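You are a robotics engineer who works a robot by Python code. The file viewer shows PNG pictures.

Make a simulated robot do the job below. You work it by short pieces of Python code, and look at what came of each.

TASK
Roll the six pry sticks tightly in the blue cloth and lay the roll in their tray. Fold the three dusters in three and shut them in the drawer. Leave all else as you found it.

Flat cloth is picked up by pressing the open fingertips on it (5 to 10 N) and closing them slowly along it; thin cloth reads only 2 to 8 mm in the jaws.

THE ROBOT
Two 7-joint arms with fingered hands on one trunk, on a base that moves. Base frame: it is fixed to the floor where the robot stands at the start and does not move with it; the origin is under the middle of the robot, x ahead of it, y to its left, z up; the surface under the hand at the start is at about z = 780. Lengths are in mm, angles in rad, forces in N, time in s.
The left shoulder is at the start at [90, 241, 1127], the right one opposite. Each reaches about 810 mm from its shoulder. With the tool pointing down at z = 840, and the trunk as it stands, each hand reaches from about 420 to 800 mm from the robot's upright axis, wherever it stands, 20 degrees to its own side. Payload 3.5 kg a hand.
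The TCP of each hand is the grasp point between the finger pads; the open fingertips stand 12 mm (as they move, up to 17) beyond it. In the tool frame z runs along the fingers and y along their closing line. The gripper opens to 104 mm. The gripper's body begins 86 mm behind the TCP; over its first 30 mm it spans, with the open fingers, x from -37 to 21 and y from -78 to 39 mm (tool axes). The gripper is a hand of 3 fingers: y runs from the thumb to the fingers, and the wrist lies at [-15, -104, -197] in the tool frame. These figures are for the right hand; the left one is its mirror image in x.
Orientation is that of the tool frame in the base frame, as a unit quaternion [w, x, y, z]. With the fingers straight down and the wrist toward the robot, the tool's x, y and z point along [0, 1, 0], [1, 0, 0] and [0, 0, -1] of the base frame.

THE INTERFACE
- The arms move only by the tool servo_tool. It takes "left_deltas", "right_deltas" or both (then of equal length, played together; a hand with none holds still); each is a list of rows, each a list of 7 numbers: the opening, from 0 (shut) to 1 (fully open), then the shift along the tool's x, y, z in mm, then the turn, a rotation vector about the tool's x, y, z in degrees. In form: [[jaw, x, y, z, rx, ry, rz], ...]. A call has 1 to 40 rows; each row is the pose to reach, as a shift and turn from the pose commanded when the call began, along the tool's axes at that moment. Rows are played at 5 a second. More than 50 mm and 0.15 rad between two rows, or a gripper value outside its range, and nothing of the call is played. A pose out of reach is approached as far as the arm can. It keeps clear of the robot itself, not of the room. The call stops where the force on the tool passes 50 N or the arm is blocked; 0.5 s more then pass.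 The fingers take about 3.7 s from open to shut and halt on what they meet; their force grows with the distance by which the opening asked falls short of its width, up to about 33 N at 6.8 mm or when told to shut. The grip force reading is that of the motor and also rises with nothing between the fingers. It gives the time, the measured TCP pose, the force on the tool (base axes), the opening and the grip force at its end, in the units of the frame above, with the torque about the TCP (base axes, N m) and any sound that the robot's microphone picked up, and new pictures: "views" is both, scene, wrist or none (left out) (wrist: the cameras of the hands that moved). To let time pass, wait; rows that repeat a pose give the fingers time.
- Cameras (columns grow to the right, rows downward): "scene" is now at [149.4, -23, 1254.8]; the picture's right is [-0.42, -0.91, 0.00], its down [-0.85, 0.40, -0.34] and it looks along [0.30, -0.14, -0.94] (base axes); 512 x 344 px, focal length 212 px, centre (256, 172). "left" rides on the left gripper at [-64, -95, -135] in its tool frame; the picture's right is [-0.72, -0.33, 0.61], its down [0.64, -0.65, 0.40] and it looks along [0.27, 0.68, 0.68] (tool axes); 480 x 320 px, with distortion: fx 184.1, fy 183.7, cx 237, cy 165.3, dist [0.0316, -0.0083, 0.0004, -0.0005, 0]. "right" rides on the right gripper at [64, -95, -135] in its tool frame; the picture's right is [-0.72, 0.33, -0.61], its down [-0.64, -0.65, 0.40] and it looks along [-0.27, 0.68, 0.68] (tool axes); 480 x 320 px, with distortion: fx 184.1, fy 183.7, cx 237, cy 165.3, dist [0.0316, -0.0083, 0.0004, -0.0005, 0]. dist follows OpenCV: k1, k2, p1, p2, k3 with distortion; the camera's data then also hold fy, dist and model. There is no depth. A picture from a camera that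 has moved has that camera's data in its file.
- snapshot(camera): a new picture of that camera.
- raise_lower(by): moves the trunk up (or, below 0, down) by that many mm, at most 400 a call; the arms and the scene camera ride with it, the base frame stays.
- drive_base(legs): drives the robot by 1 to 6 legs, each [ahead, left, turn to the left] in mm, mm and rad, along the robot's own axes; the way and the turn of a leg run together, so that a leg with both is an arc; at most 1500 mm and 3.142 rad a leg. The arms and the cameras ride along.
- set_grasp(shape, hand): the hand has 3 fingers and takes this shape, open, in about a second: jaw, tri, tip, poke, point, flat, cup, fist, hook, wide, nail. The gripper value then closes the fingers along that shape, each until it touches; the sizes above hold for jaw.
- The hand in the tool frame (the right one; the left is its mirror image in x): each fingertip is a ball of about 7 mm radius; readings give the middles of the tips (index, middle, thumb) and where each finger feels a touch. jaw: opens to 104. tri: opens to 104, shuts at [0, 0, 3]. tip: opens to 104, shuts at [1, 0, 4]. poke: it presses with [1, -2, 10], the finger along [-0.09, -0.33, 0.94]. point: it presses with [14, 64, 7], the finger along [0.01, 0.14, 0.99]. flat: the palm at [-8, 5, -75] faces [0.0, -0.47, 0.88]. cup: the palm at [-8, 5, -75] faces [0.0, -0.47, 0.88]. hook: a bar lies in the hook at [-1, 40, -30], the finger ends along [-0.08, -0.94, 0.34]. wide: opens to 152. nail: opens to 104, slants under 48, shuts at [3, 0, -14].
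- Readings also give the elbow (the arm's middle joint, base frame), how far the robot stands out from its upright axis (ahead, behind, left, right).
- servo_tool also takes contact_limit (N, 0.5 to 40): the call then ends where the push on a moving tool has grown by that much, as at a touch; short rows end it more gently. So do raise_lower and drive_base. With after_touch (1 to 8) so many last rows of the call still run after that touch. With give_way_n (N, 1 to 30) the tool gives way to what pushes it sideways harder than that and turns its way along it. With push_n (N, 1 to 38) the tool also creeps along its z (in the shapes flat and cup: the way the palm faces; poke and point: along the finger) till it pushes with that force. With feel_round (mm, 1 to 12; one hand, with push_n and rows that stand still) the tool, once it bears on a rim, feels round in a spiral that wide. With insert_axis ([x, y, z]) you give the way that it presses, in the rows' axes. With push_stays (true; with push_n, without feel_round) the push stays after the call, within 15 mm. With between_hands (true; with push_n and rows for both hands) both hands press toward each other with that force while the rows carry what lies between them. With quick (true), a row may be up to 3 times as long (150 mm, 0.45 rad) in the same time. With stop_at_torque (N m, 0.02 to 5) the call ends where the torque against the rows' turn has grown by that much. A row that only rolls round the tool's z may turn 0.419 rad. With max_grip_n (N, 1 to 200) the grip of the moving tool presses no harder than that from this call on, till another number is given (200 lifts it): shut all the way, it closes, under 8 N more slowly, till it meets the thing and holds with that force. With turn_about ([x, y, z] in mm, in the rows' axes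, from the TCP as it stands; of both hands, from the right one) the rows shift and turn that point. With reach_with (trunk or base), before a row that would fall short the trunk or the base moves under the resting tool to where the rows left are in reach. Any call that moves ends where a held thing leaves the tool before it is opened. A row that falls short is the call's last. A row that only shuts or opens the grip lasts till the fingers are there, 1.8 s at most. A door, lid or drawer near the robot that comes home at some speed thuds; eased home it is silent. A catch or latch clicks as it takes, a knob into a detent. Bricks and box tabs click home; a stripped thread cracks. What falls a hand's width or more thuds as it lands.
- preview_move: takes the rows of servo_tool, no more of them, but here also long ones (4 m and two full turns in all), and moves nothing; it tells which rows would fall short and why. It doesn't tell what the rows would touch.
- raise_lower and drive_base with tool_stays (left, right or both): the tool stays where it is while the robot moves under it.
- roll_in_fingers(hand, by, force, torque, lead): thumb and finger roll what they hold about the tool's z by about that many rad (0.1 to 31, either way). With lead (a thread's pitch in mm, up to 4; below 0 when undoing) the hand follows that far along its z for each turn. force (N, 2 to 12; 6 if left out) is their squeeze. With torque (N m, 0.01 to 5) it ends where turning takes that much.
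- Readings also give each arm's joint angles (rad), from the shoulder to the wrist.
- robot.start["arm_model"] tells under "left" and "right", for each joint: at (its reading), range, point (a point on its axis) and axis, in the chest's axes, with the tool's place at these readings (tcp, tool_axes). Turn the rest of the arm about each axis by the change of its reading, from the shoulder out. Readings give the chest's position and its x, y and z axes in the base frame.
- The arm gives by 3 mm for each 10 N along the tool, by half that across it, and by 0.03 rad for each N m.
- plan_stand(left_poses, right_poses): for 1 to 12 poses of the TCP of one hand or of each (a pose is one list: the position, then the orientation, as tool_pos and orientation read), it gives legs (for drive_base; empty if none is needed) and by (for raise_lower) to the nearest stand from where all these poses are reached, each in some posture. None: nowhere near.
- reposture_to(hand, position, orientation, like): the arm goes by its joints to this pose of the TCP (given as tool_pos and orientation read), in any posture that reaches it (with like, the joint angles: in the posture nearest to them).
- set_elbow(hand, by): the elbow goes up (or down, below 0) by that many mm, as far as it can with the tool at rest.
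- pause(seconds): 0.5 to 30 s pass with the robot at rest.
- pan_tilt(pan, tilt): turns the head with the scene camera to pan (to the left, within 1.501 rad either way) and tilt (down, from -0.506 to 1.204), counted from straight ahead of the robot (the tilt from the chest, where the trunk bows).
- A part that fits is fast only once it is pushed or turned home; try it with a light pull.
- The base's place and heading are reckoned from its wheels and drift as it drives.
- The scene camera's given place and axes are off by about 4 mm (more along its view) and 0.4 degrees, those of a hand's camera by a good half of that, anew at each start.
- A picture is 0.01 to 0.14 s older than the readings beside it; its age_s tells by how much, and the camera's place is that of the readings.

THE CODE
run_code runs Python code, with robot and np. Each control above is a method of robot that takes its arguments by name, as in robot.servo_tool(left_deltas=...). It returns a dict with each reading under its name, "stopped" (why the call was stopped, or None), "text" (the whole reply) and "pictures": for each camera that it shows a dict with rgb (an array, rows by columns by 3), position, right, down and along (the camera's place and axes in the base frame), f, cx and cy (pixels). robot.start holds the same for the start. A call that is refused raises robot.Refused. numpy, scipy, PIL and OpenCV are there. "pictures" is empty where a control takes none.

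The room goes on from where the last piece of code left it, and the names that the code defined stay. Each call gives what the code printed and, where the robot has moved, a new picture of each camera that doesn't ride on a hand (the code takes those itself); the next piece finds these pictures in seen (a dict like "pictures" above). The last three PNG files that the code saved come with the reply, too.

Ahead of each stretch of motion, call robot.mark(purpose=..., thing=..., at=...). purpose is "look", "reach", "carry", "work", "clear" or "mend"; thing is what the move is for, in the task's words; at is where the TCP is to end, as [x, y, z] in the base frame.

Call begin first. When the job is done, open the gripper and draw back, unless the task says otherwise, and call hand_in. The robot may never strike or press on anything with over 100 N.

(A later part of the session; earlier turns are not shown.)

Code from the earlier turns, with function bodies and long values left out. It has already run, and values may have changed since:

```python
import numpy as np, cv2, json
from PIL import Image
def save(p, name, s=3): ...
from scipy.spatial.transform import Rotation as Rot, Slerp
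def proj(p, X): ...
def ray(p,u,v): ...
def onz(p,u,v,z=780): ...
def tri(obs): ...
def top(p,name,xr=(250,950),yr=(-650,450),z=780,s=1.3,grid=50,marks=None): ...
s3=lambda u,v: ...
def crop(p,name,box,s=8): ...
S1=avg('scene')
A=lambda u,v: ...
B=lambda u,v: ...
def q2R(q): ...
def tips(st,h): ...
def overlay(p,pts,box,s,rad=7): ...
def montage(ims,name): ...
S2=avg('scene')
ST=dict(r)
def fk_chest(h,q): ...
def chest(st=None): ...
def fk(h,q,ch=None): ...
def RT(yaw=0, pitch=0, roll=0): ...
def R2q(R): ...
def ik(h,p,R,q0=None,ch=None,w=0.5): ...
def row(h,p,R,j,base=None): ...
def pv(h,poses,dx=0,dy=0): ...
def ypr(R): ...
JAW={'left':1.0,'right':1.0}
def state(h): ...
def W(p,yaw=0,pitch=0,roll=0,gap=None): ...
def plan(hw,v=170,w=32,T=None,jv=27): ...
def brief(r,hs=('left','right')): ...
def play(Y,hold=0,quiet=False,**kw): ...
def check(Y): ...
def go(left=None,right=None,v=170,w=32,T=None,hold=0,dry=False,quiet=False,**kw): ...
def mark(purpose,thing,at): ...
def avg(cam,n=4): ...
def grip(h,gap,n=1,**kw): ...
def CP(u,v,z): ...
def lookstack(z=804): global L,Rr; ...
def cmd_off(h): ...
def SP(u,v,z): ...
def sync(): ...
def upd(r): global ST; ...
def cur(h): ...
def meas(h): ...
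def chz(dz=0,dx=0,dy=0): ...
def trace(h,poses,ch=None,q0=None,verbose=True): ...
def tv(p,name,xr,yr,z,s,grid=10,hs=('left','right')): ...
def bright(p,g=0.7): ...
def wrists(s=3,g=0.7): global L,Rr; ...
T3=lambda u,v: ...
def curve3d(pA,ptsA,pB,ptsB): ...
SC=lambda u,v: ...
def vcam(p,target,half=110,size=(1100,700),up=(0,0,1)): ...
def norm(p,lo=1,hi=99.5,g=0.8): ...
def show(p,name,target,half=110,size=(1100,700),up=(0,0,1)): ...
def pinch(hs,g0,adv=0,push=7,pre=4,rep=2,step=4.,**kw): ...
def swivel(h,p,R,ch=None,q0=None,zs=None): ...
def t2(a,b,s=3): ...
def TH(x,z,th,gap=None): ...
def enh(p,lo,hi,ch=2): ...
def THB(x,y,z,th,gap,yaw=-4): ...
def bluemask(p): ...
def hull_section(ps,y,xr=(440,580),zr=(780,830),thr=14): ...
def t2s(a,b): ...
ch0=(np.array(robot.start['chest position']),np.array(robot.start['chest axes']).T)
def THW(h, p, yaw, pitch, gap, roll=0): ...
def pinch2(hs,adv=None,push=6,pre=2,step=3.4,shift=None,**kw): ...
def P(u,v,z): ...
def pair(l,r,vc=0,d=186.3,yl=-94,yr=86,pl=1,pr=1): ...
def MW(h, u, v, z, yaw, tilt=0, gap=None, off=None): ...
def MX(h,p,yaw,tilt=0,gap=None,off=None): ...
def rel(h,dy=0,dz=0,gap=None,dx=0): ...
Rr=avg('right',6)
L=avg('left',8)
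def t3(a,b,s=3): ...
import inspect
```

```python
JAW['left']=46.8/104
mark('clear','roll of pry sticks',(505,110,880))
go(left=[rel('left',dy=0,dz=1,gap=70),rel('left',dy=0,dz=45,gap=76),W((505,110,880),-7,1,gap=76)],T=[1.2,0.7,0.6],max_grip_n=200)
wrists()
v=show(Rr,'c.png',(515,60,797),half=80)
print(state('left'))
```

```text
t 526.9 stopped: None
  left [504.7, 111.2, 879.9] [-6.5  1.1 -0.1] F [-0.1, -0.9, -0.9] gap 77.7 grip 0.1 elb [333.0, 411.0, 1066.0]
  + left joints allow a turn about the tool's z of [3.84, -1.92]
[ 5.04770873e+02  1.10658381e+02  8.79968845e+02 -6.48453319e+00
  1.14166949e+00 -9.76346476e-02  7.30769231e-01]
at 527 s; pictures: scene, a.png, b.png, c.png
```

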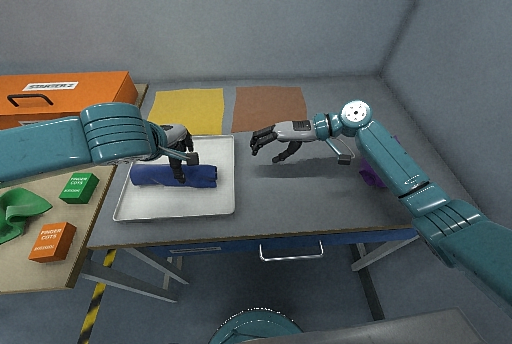

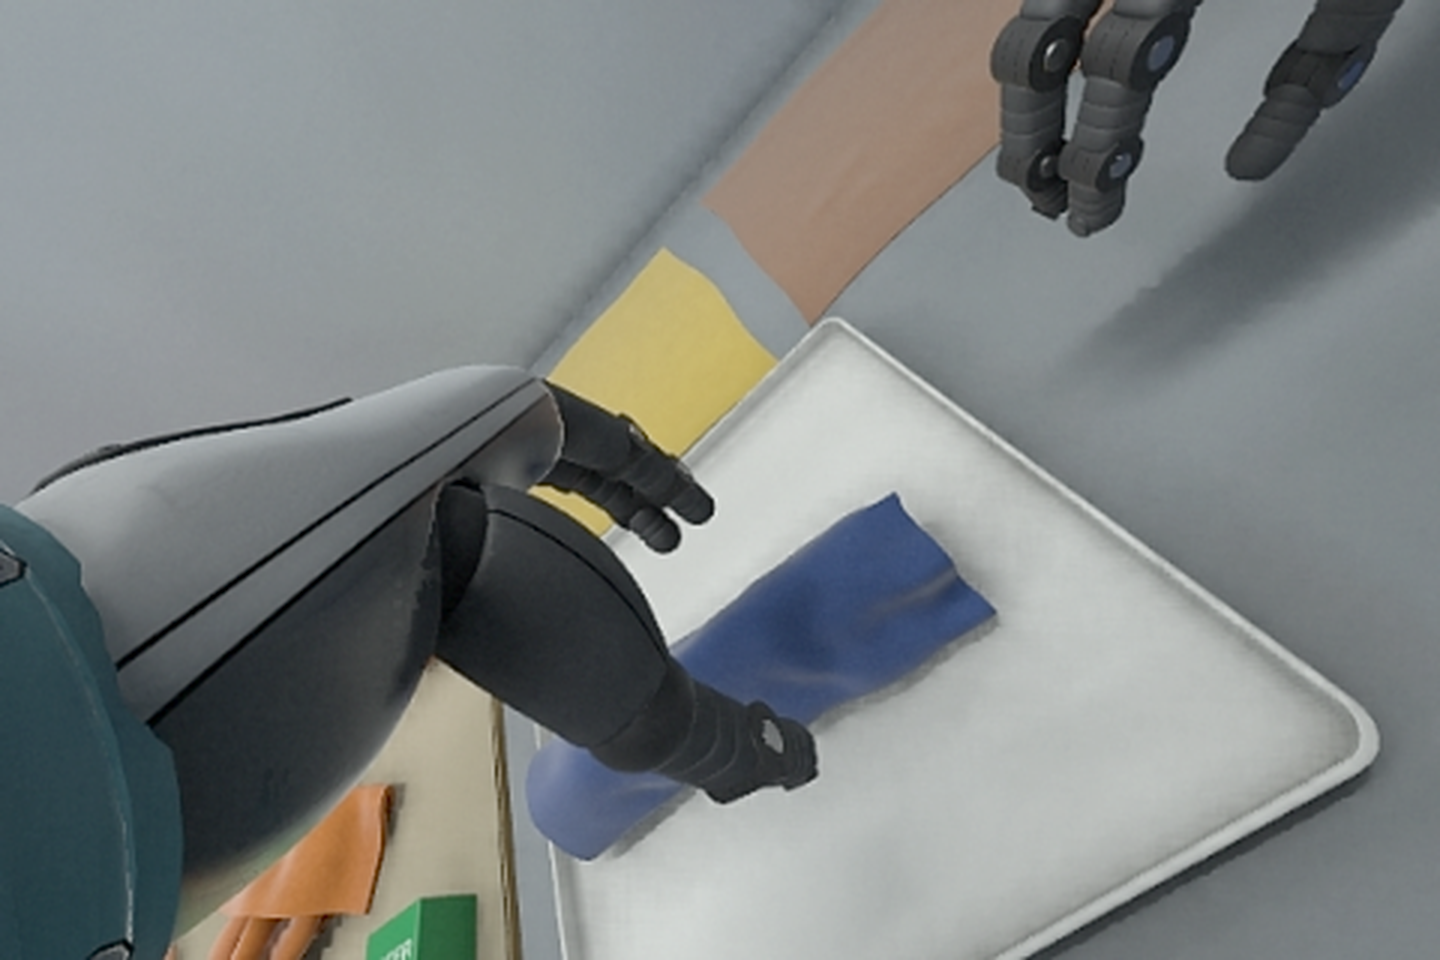

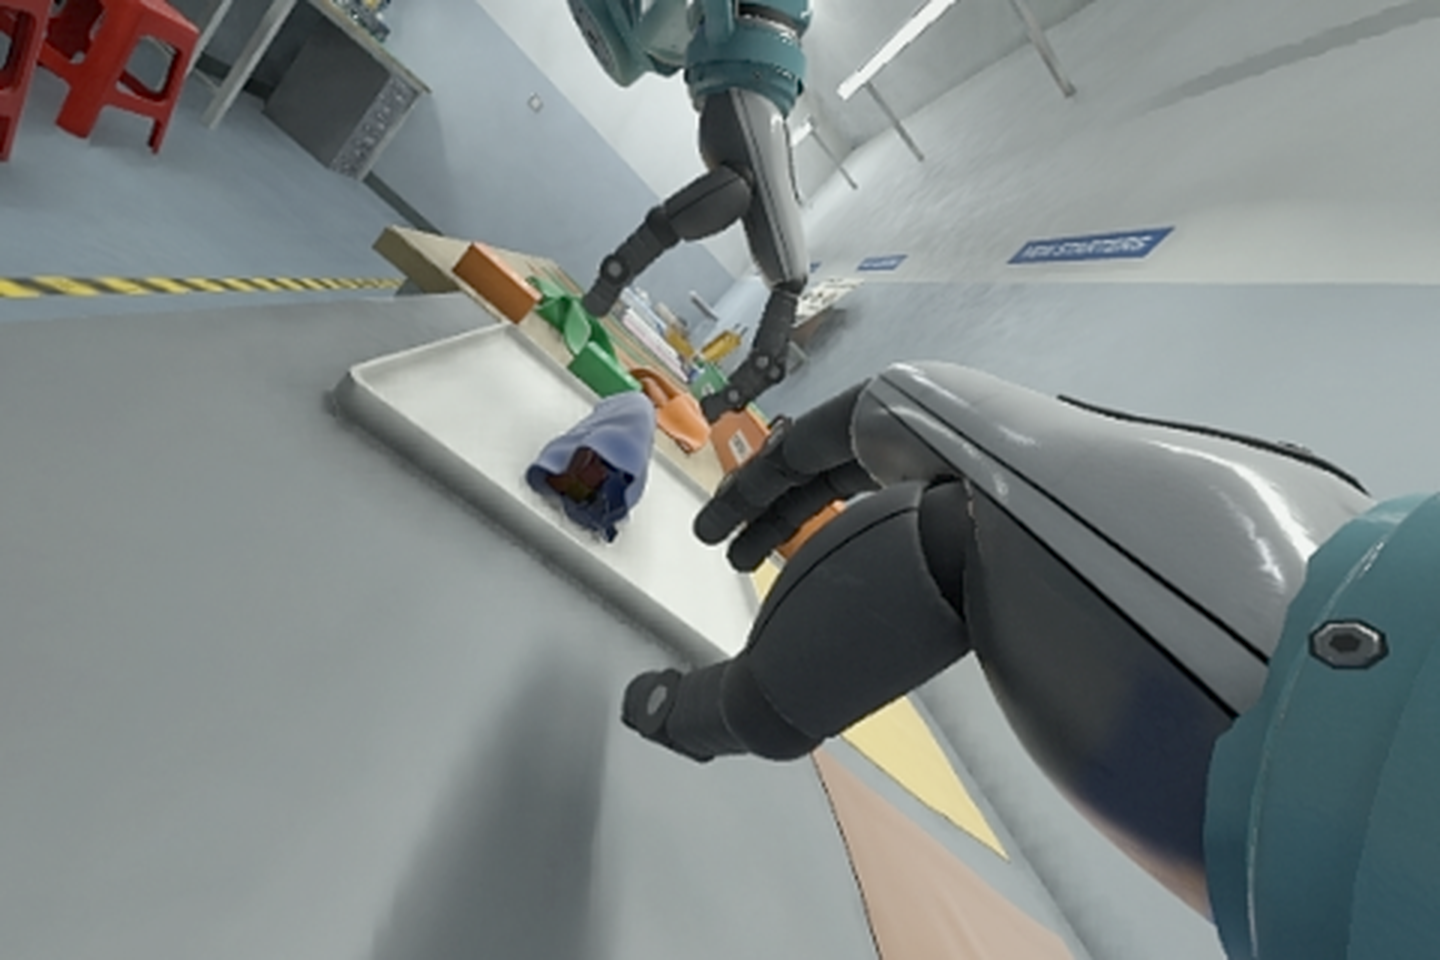

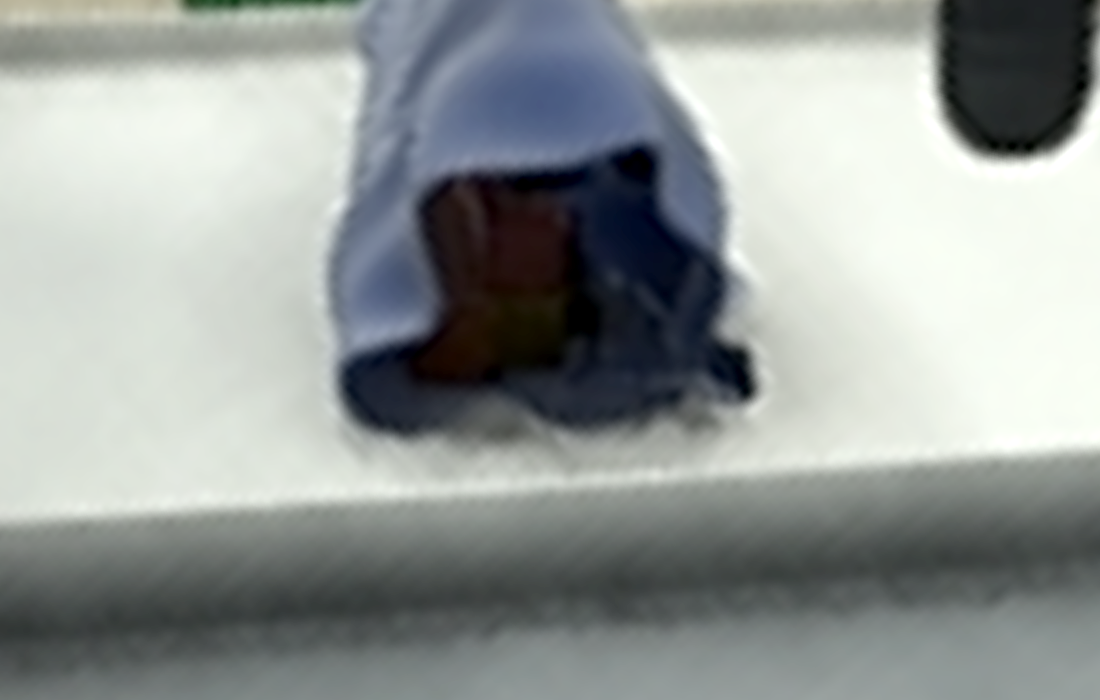

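```python
print(ST['text'] if 'text' in ST else list(ST.keys()))
S=avg('scene',6)
top(S,'a.png',xr=(300,1030),yr=(-680,380),z=783,s=1.3,grid=50)
Image.fromarray(S['rgb']).resize((1536,1032),Image.BICUBIC).save('b.png')
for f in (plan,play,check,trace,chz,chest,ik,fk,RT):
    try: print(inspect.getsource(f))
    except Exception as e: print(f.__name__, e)
```

```text
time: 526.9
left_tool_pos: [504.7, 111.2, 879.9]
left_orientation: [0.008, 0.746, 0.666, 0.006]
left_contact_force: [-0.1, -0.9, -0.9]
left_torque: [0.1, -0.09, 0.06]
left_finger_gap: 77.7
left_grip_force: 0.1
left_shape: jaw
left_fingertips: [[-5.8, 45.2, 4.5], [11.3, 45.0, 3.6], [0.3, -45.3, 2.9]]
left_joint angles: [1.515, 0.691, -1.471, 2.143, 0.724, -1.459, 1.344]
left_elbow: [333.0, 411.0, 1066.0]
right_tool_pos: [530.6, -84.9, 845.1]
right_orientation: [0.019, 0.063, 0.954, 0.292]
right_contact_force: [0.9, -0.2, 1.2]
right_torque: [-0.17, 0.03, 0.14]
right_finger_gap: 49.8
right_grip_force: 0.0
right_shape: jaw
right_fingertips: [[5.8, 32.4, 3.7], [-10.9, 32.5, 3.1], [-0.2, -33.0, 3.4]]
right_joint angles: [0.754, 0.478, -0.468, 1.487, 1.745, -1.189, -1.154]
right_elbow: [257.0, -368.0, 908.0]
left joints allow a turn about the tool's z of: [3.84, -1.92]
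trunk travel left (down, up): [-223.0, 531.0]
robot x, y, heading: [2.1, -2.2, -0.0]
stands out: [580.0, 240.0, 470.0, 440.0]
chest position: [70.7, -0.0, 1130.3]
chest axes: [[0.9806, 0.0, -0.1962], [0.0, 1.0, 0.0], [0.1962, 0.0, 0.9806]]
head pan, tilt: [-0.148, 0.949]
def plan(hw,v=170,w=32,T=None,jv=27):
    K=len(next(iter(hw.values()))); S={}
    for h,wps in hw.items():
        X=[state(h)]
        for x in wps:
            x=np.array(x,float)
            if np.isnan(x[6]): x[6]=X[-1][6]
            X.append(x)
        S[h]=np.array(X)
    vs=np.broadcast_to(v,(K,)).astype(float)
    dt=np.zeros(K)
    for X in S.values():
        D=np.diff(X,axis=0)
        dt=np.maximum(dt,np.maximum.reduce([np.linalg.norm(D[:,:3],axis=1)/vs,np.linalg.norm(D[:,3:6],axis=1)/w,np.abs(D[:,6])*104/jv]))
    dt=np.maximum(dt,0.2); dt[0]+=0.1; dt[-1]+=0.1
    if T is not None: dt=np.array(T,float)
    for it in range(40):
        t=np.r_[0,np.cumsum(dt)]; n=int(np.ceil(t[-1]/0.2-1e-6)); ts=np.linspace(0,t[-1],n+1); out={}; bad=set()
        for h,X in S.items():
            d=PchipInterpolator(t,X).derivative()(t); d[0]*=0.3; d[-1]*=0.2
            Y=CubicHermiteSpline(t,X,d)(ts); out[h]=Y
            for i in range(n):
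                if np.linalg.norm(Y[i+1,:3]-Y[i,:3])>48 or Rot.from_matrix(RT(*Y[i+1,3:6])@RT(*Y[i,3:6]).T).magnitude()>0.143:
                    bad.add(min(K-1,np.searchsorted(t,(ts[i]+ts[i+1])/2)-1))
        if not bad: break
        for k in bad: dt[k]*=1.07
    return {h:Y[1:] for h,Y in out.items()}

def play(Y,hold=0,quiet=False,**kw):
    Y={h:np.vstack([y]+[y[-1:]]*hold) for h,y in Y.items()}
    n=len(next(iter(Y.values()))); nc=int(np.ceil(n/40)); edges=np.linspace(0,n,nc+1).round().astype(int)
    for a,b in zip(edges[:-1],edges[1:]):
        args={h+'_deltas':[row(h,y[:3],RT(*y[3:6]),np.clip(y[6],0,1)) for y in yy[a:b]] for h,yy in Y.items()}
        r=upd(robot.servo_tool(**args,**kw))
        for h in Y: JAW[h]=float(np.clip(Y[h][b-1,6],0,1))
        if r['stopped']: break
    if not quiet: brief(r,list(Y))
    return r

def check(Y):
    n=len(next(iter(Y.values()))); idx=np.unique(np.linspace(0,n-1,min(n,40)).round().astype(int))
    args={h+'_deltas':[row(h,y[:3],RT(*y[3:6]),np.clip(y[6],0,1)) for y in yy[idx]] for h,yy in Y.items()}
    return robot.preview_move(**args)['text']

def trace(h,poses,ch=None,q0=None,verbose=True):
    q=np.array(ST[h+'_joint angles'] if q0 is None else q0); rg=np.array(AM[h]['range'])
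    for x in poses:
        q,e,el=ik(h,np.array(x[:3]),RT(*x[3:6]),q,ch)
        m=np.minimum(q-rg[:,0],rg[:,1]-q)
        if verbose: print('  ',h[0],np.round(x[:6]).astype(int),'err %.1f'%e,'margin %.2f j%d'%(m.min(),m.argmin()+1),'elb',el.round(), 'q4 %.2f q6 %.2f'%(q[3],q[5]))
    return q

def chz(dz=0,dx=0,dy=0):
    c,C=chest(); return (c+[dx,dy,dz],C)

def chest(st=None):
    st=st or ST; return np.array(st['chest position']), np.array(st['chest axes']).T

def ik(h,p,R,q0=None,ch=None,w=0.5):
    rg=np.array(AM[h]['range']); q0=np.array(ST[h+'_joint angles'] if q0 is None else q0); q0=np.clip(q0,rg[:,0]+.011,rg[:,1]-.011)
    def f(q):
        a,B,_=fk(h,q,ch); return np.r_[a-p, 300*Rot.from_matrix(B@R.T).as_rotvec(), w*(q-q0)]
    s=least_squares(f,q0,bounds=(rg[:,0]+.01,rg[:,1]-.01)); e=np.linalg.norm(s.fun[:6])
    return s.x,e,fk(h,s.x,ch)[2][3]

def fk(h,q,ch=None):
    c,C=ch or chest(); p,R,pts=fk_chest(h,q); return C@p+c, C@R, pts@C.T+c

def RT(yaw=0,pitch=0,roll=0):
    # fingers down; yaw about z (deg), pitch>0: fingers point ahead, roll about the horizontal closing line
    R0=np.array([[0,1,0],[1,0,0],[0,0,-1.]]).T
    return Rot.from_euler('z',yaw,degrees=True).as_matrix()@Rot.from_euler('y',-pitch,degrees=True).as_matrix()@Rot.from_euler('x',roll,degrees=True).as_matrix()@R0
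at 527 s; pictures: a.png, b.png
```

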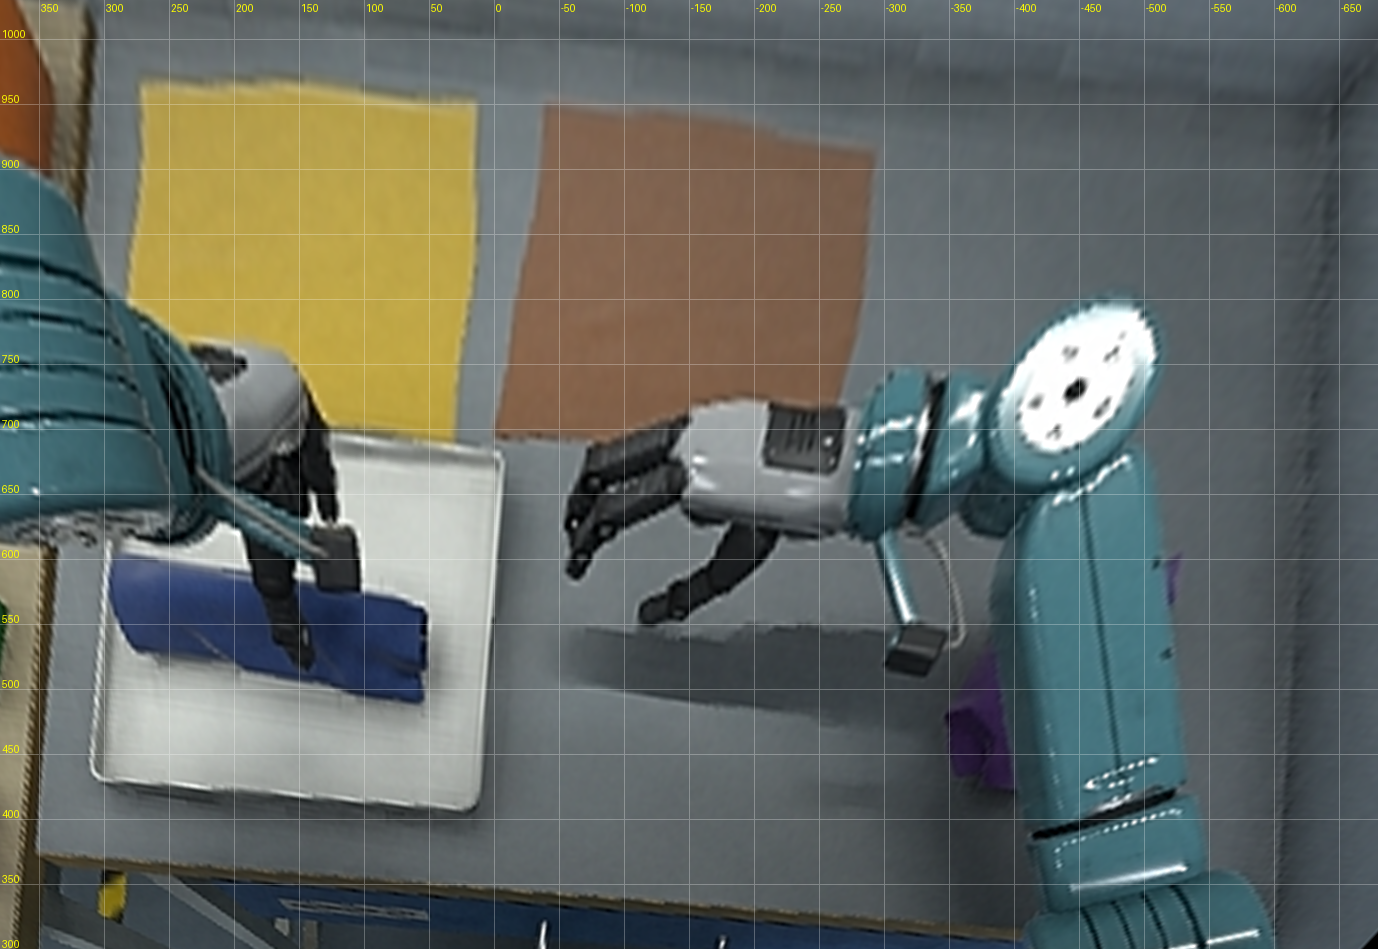

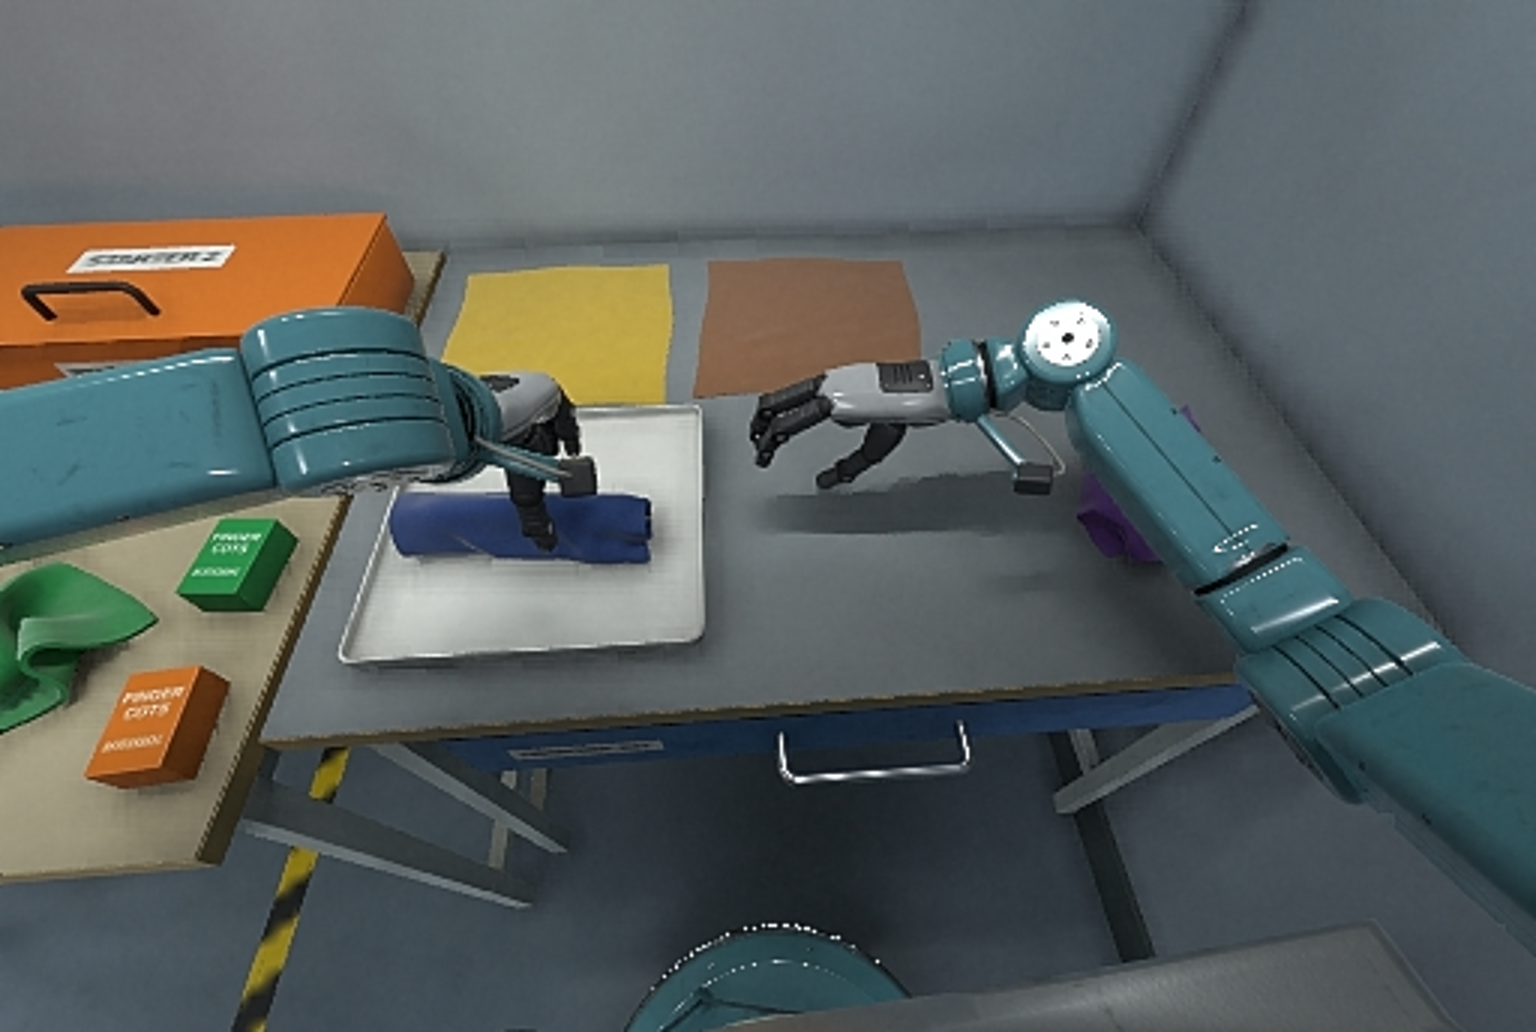

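```python
def pose(p,yaw,pitch,roll=0):
    q=Rot.from_matrix(RT(yaw,pitch,roll)).as_quat(); return [float(x) for x in list(p)+[q[3],q[0],q[1],q[2]]]
for nm,l,r,yw in [('brown near',(780,-38,794),(751,-243,794),-8.5),('brown far',(866,-51,794),(837,-257,794),-8.5),('yellow near',(795,259,794),(783,50,794),-3.5),('yellow far',(882,253,794),(871,44,794),-3.5),('vfar',(1000,105,794),(1000,-105,794),0)]:
    o=robot.plan_stand(left_poses=[pose(l,yw,2)],right_poses=[pose(r,yw,2)]); print(nm,o['text'])
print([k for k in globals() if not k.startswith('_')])
print(robot.start['arm_model']['left'])
```

```text
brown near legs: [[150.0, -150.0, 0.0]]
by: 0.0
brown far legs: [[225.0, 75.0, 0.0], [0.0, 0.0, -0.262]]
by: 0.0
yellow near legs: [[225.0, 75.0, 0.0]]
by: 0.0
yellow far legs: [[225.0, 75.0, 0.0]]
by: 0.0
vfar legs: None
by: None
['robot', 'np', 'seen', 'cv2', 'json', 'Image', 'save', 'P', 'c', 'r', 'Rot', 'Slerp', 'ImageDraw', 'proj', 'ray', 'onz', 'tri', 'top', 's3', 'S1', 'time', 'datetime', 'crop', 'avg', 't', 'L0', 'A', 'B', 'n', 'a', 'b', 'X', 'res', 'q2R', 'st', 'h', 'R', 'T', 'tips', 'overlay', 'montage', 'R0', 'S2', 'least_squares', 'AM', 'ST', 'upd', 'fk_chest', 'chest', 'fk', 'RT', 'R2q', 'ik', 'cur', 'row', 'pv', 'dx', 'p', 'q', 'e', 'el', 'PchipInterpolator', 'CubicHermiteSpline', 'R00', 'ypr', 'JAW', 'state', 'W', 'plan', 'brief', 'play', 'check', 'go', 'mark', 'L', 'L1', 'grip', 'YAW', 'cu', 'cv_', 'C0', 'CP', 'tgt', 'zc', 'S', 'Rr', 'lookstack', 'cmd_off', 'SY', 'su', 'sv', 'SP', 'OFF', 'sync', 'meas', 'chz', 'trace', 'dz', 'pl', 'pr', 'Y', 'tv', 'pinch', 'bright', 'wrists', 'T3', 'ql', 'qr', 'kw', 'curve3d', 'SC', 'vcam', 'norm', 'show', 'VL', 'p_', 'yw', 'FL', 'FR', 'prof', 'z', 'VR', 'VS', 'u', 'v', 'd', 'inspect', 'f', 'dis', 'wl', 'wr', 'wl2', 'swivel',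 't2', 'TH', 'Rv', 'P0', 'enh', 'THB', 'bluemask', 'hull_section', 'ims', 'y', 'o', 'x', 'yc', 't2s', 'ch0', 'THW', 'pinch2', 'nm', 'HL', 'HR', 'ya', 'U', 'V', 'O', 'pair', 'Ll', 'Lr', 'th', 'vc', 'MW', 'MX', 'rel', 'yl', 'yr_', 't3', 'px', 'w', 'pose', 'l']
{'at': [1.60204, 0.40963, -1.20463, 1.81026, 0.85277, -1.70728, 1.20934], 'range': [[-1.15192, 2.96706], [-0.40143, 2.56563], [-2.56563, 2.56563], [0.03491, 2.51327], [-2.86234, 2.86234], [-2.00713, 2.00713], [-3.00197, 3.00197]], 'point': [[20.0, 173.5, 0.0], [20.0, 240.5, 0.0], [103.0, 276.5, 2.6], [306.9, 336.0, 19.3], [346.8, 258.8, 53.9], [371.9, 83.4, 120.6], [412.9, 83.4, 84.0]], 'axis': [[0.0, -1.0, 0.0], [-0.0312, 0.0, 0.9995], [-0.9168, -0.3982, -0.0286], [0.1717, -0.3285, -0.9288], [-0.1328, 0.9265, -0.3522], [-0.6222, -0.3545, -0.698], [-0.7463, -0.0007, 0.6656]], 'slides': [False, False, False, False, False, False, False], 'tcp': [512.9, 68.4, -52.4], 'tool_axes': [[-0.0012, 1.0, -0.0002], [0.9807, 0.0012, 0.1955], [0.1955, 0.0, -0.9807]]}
at 527 s; pictures: scene
```

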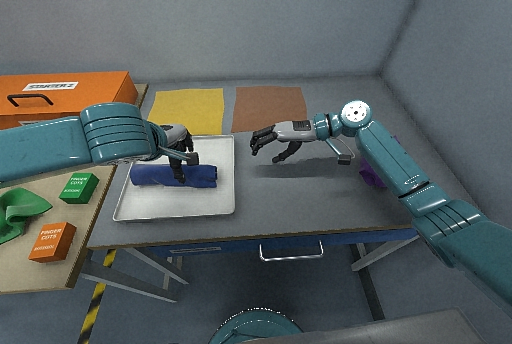

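```python
def maxx(h,y,yaw,pitch,z=794,ch=None,x0=600,step=10):
    q=None; x=x0; last=None
    q,e,_=ik(h,np.array([x,y,z]),RT(yaw,pitch),q,ch)
    for it in range(3): q,e,_=ik(h,np.array([x,y,z]),RT(yaw,pitch),q,ch)
    while x<1100:
        q,e,el=ik(h,np.array([x,y,z]),RT(yaw,pitch),q,ch,w=0.2)
        if e>1 or q[3]<0.25: break
        last=x; x+=step
    return last
for dz in (0,-60,-120,-180,-220):
    print(dz,[ (y,maxx('left',y,0,2,ch=chz(dz))) for y in (240,105,0,-40)])
print(ch0)
S=avg('scene',4)
for uv in [(215/3,860/3),(5/3,880/3),(265/3,742/3),(800/3,1010/3),(770/3,925/3)]:
    print(uv,onz(S,*uv,781).round(),onz(S,*uv,700).round(),onz(S,*uv,250).round())
```

```text
0 [(240, 760), (105, 750), (0, 720), (-40, 700)]
-60 [(240, 770), (105, 760), (0, 730), (-40, 710)]
-120 [(240, 780), (105, 770), (0, 730), (-40, 710)]
-180 [(240, 780), (105, 770), (0, 730), (-40, 710)]
-220 [(240, 770), (105, 760), (0, 730), (-40, 710)]
(array([  70.2,   -0. , 1131.4]), array([[ 0.9808,  0.    ,  0.195 ],
       [ 0.    ,  1.    ,  0.    ],
       [-0.195 ,  0.    ,  0.9808]]))
(71.66666666666667, 286.6666666666667) [293. 357. 781.] [313. 417. 700.] [422. 754. 250.]
(1.6666666666666667, 293.3333333333333) [301. 492. 781.] [322. 575. 700.] [ 439. 1037.  250.]
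(88.33333333333333, 247.33333333333334) [372. 347. 781.] [404. 407. 700.] [586. 735. 250.]
(266.6666666666667, 336.6666666666667) [154. -25. 781.] [150. -28. 700.] [132. -41. 250.]
(256.6666666666667, 308.3333333333333) [199. -13. 781.] [204. -14. 700.] [227. -16. 250.]
at 527 s; pictures: none, as the robot has not moved
```

```python
def prev(h,wps):
    rows=[row(h,np.array(x[:3]),RT(*x[3:6]),0.0) for x in wps]
    return robot.preview_move(**{h+'_deltas':rows})['text']
for z in (700,800):
  for yaw,pitch in ((120,30),(150,30)):
    wps=[W((450,-85,850),90,30),W((380,-40,z),yaw,pitch)]+[W((x,0,z),yaw,pitch) for x in range(340,-61,-20)]
    print(z,yaw,pitch,prev('right',wps)[:900]); print()
```

```text
700 120 30 right hand would fall short: row 16, 17, 18, 19, 20, 21, 22, 23 (row 16: the arm would meet the robot's body; short by 14.0 mm and 0.0 rad; no clear posture reaches the last pose from here; it does with the base 100.0 mm ahead and 0.0 to the left; with reach_with the robot looks for a place from which the rows are in reach)
right fingertips at the last pose, as now bent (base frame): [[-79.0, 25.0, 712.0], [-64.0, 33.0, 713.0], [-46.0, -21.0, 681.0]]

700 150 30 right hand would fall short: row 16, 17, 18, 19, 20, 21, 22, 23 (row 16: the arm would meet the robot's body; short by 19.0 mm and 0.0 rad; no clear posture reaches the last pose from here; it does with the base 71.0 mm ahead and 71.0 to the left; with reach_with the robot looks for a place from which the rows are in reach)
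right fingertips at the last pose, as now bent (base frame): [[-88.0, 12.0, 712.0], [-79.0, 26.0, 713.0], [-36.0, -12.0, 681.0]]

800 120 30 right hand would fall short: row 11, 12, 13, 14, 15, 16, 17, 18, 19, 20, 21, 22, 23 (row 11: the arm would meet the robot's body; short by 4.0 mm and 0.0 rad; no clear posture reaches the last pose from here; it does with the base 71.0 mm ahead and 71.0 to the left; with reach_with the robot looks for a place from which the rows are in reach)
right fingertips at the last pose, as now bent (base frame): [[-79.0, 25.0, 812.0], [-64.0, 33.0, 813.0], [-46.0, -21.0, 781.0]]

800 150 30 right hand would fall short: row 12, 13, 14, 15, 16, 17, 18, 19, 20, 21, 22, 23 (row 12: the arm would meet the robot's body; short by 21.0 mm and 0.0 rad; no clear posture reaches the last pose from here; it does with the base 71.0 mm ahead and 71.0 to the left and the trunk moved by 150.0; with reach_with the robot looks for a place from which the rows are in reach)
right fingertips at the last pose, as now bent (base frame): [[-88.0, 12.0, 812.0], [-79.0, 27.0, 813.0], [-36.0, -11.0, 781.0]]
at 527 s; pictures: scene
```

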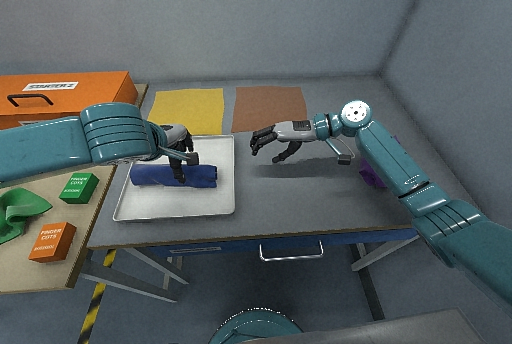

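```python
import re
for z in (600,640,680,720,760,800,840,880):
  out=[]
  for yaw,pitch in ((120,55),(140,55),(130,35)):
    xs=list(range(300,-41,-10))
    wps=[W((450,-85,850),90,40),W((360,-20,z),yaw,pitch)]+[W((x,0,z),yaw,pitch) for x in xs]
    t=prev('right',wps)
    m=re.search(r'\(row (\d+): ([^;]*); short by ([\d.]+)',t)
    if m:
        k=int(m.group(1)); out.append((yaw,pitch,xs[k-3]+float(m.group(3)) if k>2 else None,m.group(2)[-22:]))
  print(z,out)
```

```text
600 [(120, 55, None, 'the arm is stretched'), (140, 55, None, 'the arm is stretched'), (130, 35, None, 'the arm is stretched')]
640 [(120, 55, None, 'the arm is stretched'), (140, 55, None, 'the arm is stretched'), (130, 35, 132.0, " meet the robot's body")]
680 [(120, 55, 101.0, " meet the robot's body"), (140, 55, None, 'the arm is stretched'), (130, 35, 92.0, " meet the robot's body")]
720 [(120, 55, 99.0, " meet the robot's body"), (140, 55, None, '(1 is at the shoulder)'), (130, 35, 80.0, " meet the robot's body")]
760 [(120, 55, 116.0, " meet the robot's body"), (140, 55, 119.0, " meet the robot's body"), (130, 35, 139.0, " meet the robot's body")]
800 [(120, 55, 166.0, " meet the robot's body"), (140, 55, 164.0, " meet the robot's body"), (130, 35, 176.0, " meet the robot's body")]
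840 [(120, 55, 196.0, " meet the robot's body"), (140, 55, 194.0, " meet the robot's body"), (130, 35, 205.0, " meet the robot's body")]
880 [(120, 55, 215.0, " meet the robot's body"), (140, 55, 216.0, " meet the robot's body"), (130, 35, 225.0, " meet the robot's body")]
at 527 s; pictures: scene
```

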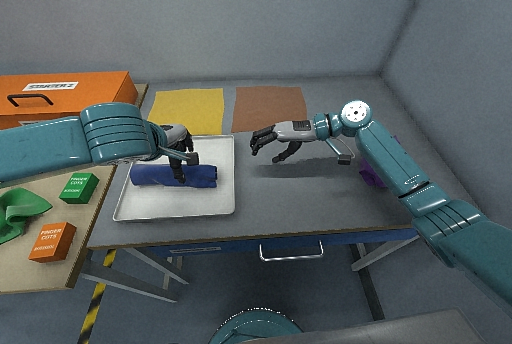

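```python
for k in ('S1','S2','R0','L0','L1'):
    p=globals()[k]
    if isinstance(p,dict) and 'rgb' in p: print(k,np.round(p['position']),np.round(p['along'],2),p['rgb'].shape)
    else: print(k,type(p))
q=show(S1,'a.png',(510,-440,795),half=170)
q=show(S2,'b.png',(510,-440,795),half=170)
p0=robot.start['pictures']; print(p0.keys())
show(p0['right'],'c.png',(510,-440,795),half=170); print(p0['right']['position'])
```

```text
S1 [ 178.  -16. 1280.] [ 0.65 -0.13 -0.75] (344, 512, 3)
S2 [ 143.  -66. 1280.] [ 0.36 -0.55 -0.75] (344, 512, 3)
R0 [ 271. -282.  957.] [ 0.68 -0.27 -0.68] (320, 480, 3)
L0 [ 469.    4. 1114.] [ 0.68  0.27 -0.68] (320, 480, 3)
L1 [355. 115. 965.] [ 0.7   0.22 -0.67] (320, 480, 3)
dict_keys(['scene', 'right', 'left'])
[ 271.3 -282.5  957. ]
at 527 s; pictures: a.png, b.png, c.png
```

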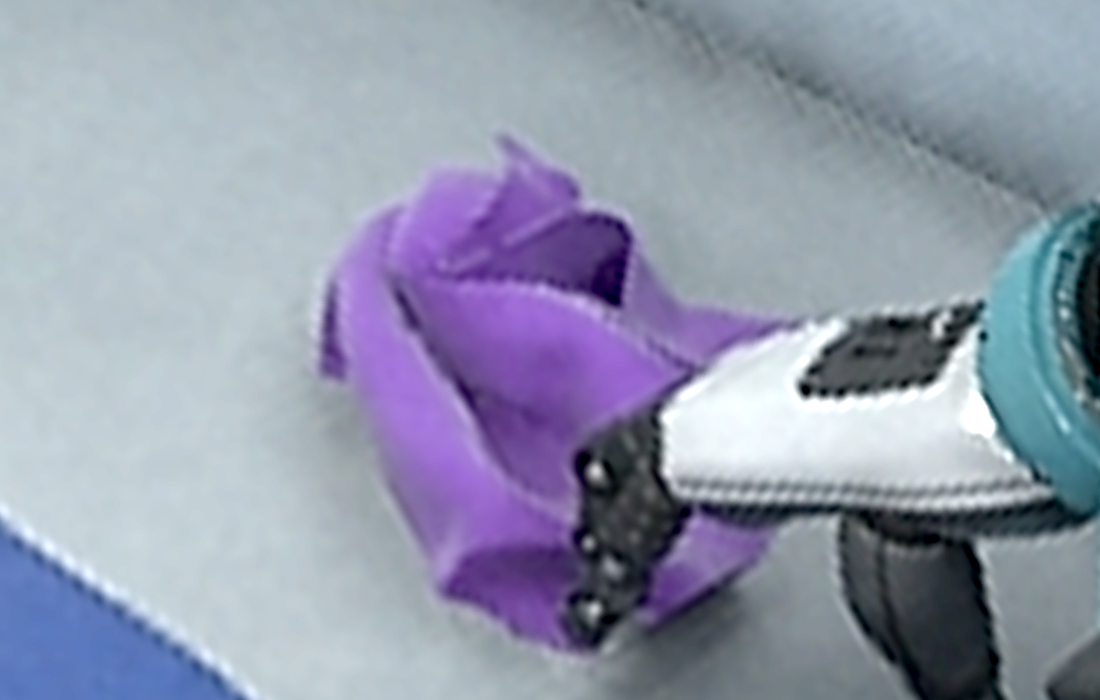

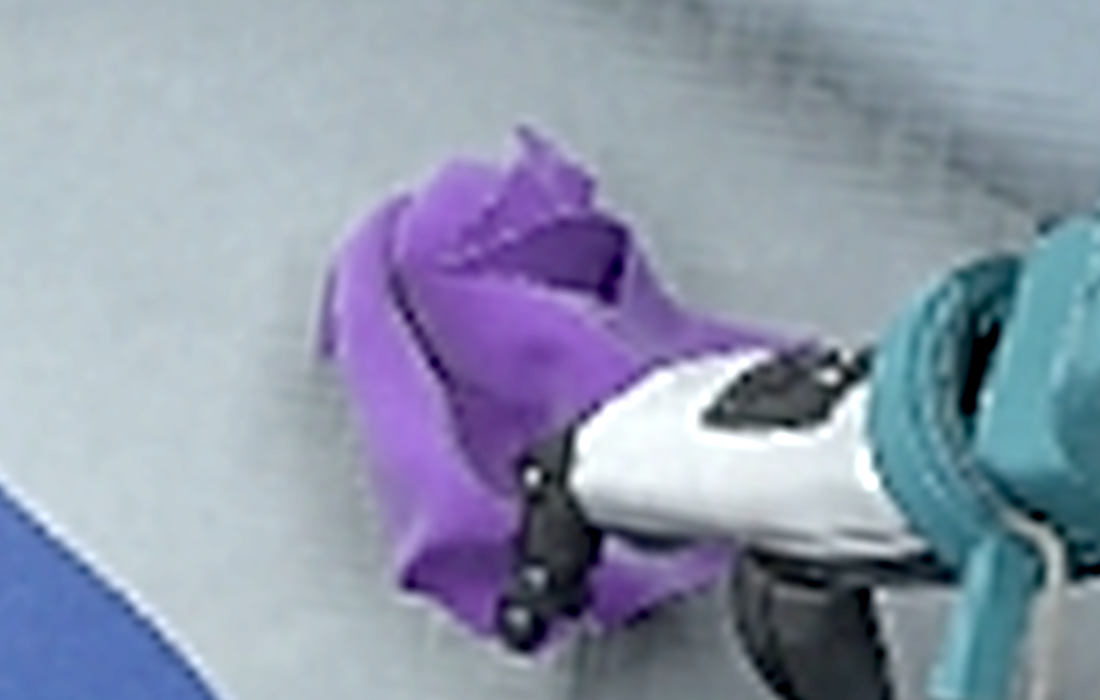

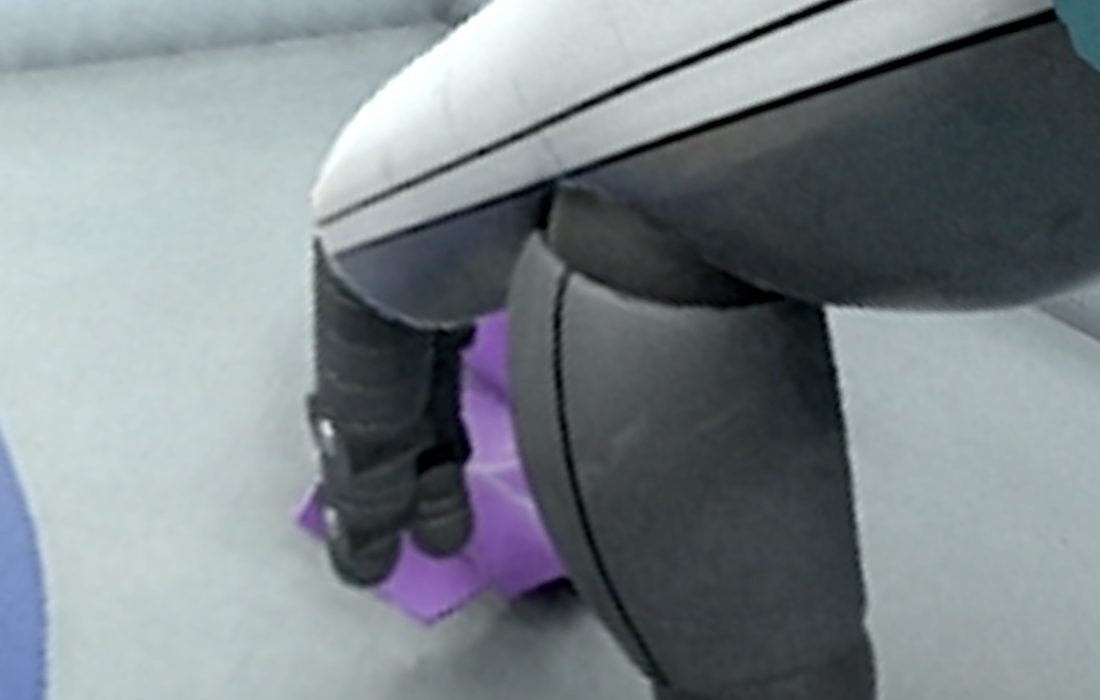

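```python
wr=[W((545,-250,900),50,20,gap=48),W((560,-470,915),5,8,gap=48)]
wl=[W((510,30,905),-25,5,gap=60),W((520,-160,890),-60,12,gap=48)]
trace('right',wr); trace('left',wl)
Y=go(left=wl,right=wr,dry=True)
print(robot.preview_move(right_deltas=[row('right',x[:3],RT(*x[3:6]),.4) for x in Y['right']])['text'])
```

```text
r [ 545 -250  900   50   20    0] err 0.0 margin 0.67 j4 elb [ 200. -459.  947.] q4 1.85 q6 -1.12
   r [ 560 -470  915    5    8    0] err 0.0 margin 0.80 j6 elb [ 170. -501.  995.] q4 1.70 q6 -1.21
   l [510  30 905 -25   5   0] err 0.0 margin 0.46 j4 elb [ 359.  370. 1075.] q4 2.05 q6 -1.30
   l [ 520 -160  890  -60   12    0] err 0.0 margin 0.50 j2 elb [ 386.  241. 1060.] q4 1.50 q6 -0.81
14 rows every row is in reach
left fingertips at the last pose, as now bent (base frame): [[536.0, -202.0, 896.0], [551.0, -194.0, 896.0], [498.0, -123.0, 878.0]]
right fingertips at the last pose, as now bent (base frame): [[590.0, -461.0, 917.0], [591.0, -478.0, 918.0], [526.0, -473.0, 909.0]]
every row is in reach
right fingertips at the last pose, as now bent (base frame): [[590.0, -461.0, 917.0], [591.0, -478.0, 918.0], [526.0, -473.0, 909.0]]
at 527 s; pictures: scene
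```

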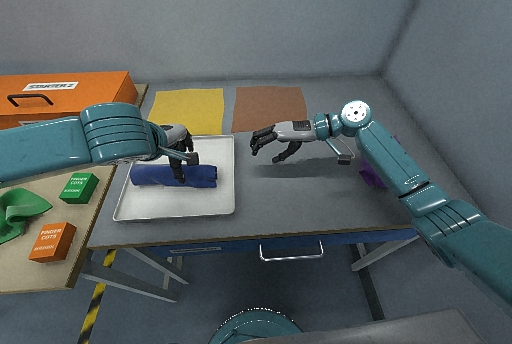

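```python
mark('reach','purple duster',(570,-440,910))
wr=[W((555,-250,895),45,20,gap=48),W((575,-440,910),-5,8,gap=48)]
wl=[W((510,40,905),-25,5,gap=60),W((510,-150,885),-60,12,gap=48)]
go(left=wl,right=wr,v=200,w=38)
wrists(); S=avg('scene',4)
show(L,'a.png',(510,-440,795),half=150); show(Rr,'b.png',(510,-440,795),half=150,up=(1,0,0)); show(S,'c.png',(510,-440,795),half=150)
```

```text
t 530.2 stopped: None
  left [509.2, -150.7, 885.9] [-60.2  12.2  -0. ] F [-0.5, 0.6, 0.0] gap 48.6 grip 0.0 elb [386.0, 254.0, 1059.0]
  right [573.8, -439.7, 911.5] [-5.2  8.1  0. ] F [0.3, -0.1, -0.1] gap 48.9 grip 0.1 elb [183.0, -502.0, 1003.0]
  + left joints allow a turn about the tool's z of [1.396, -1.745]
  + right joints allow a turn about the tool's z of [1.222, -1.92]
at 530 s; pictures: scene, a.png, b.png, c.png
```

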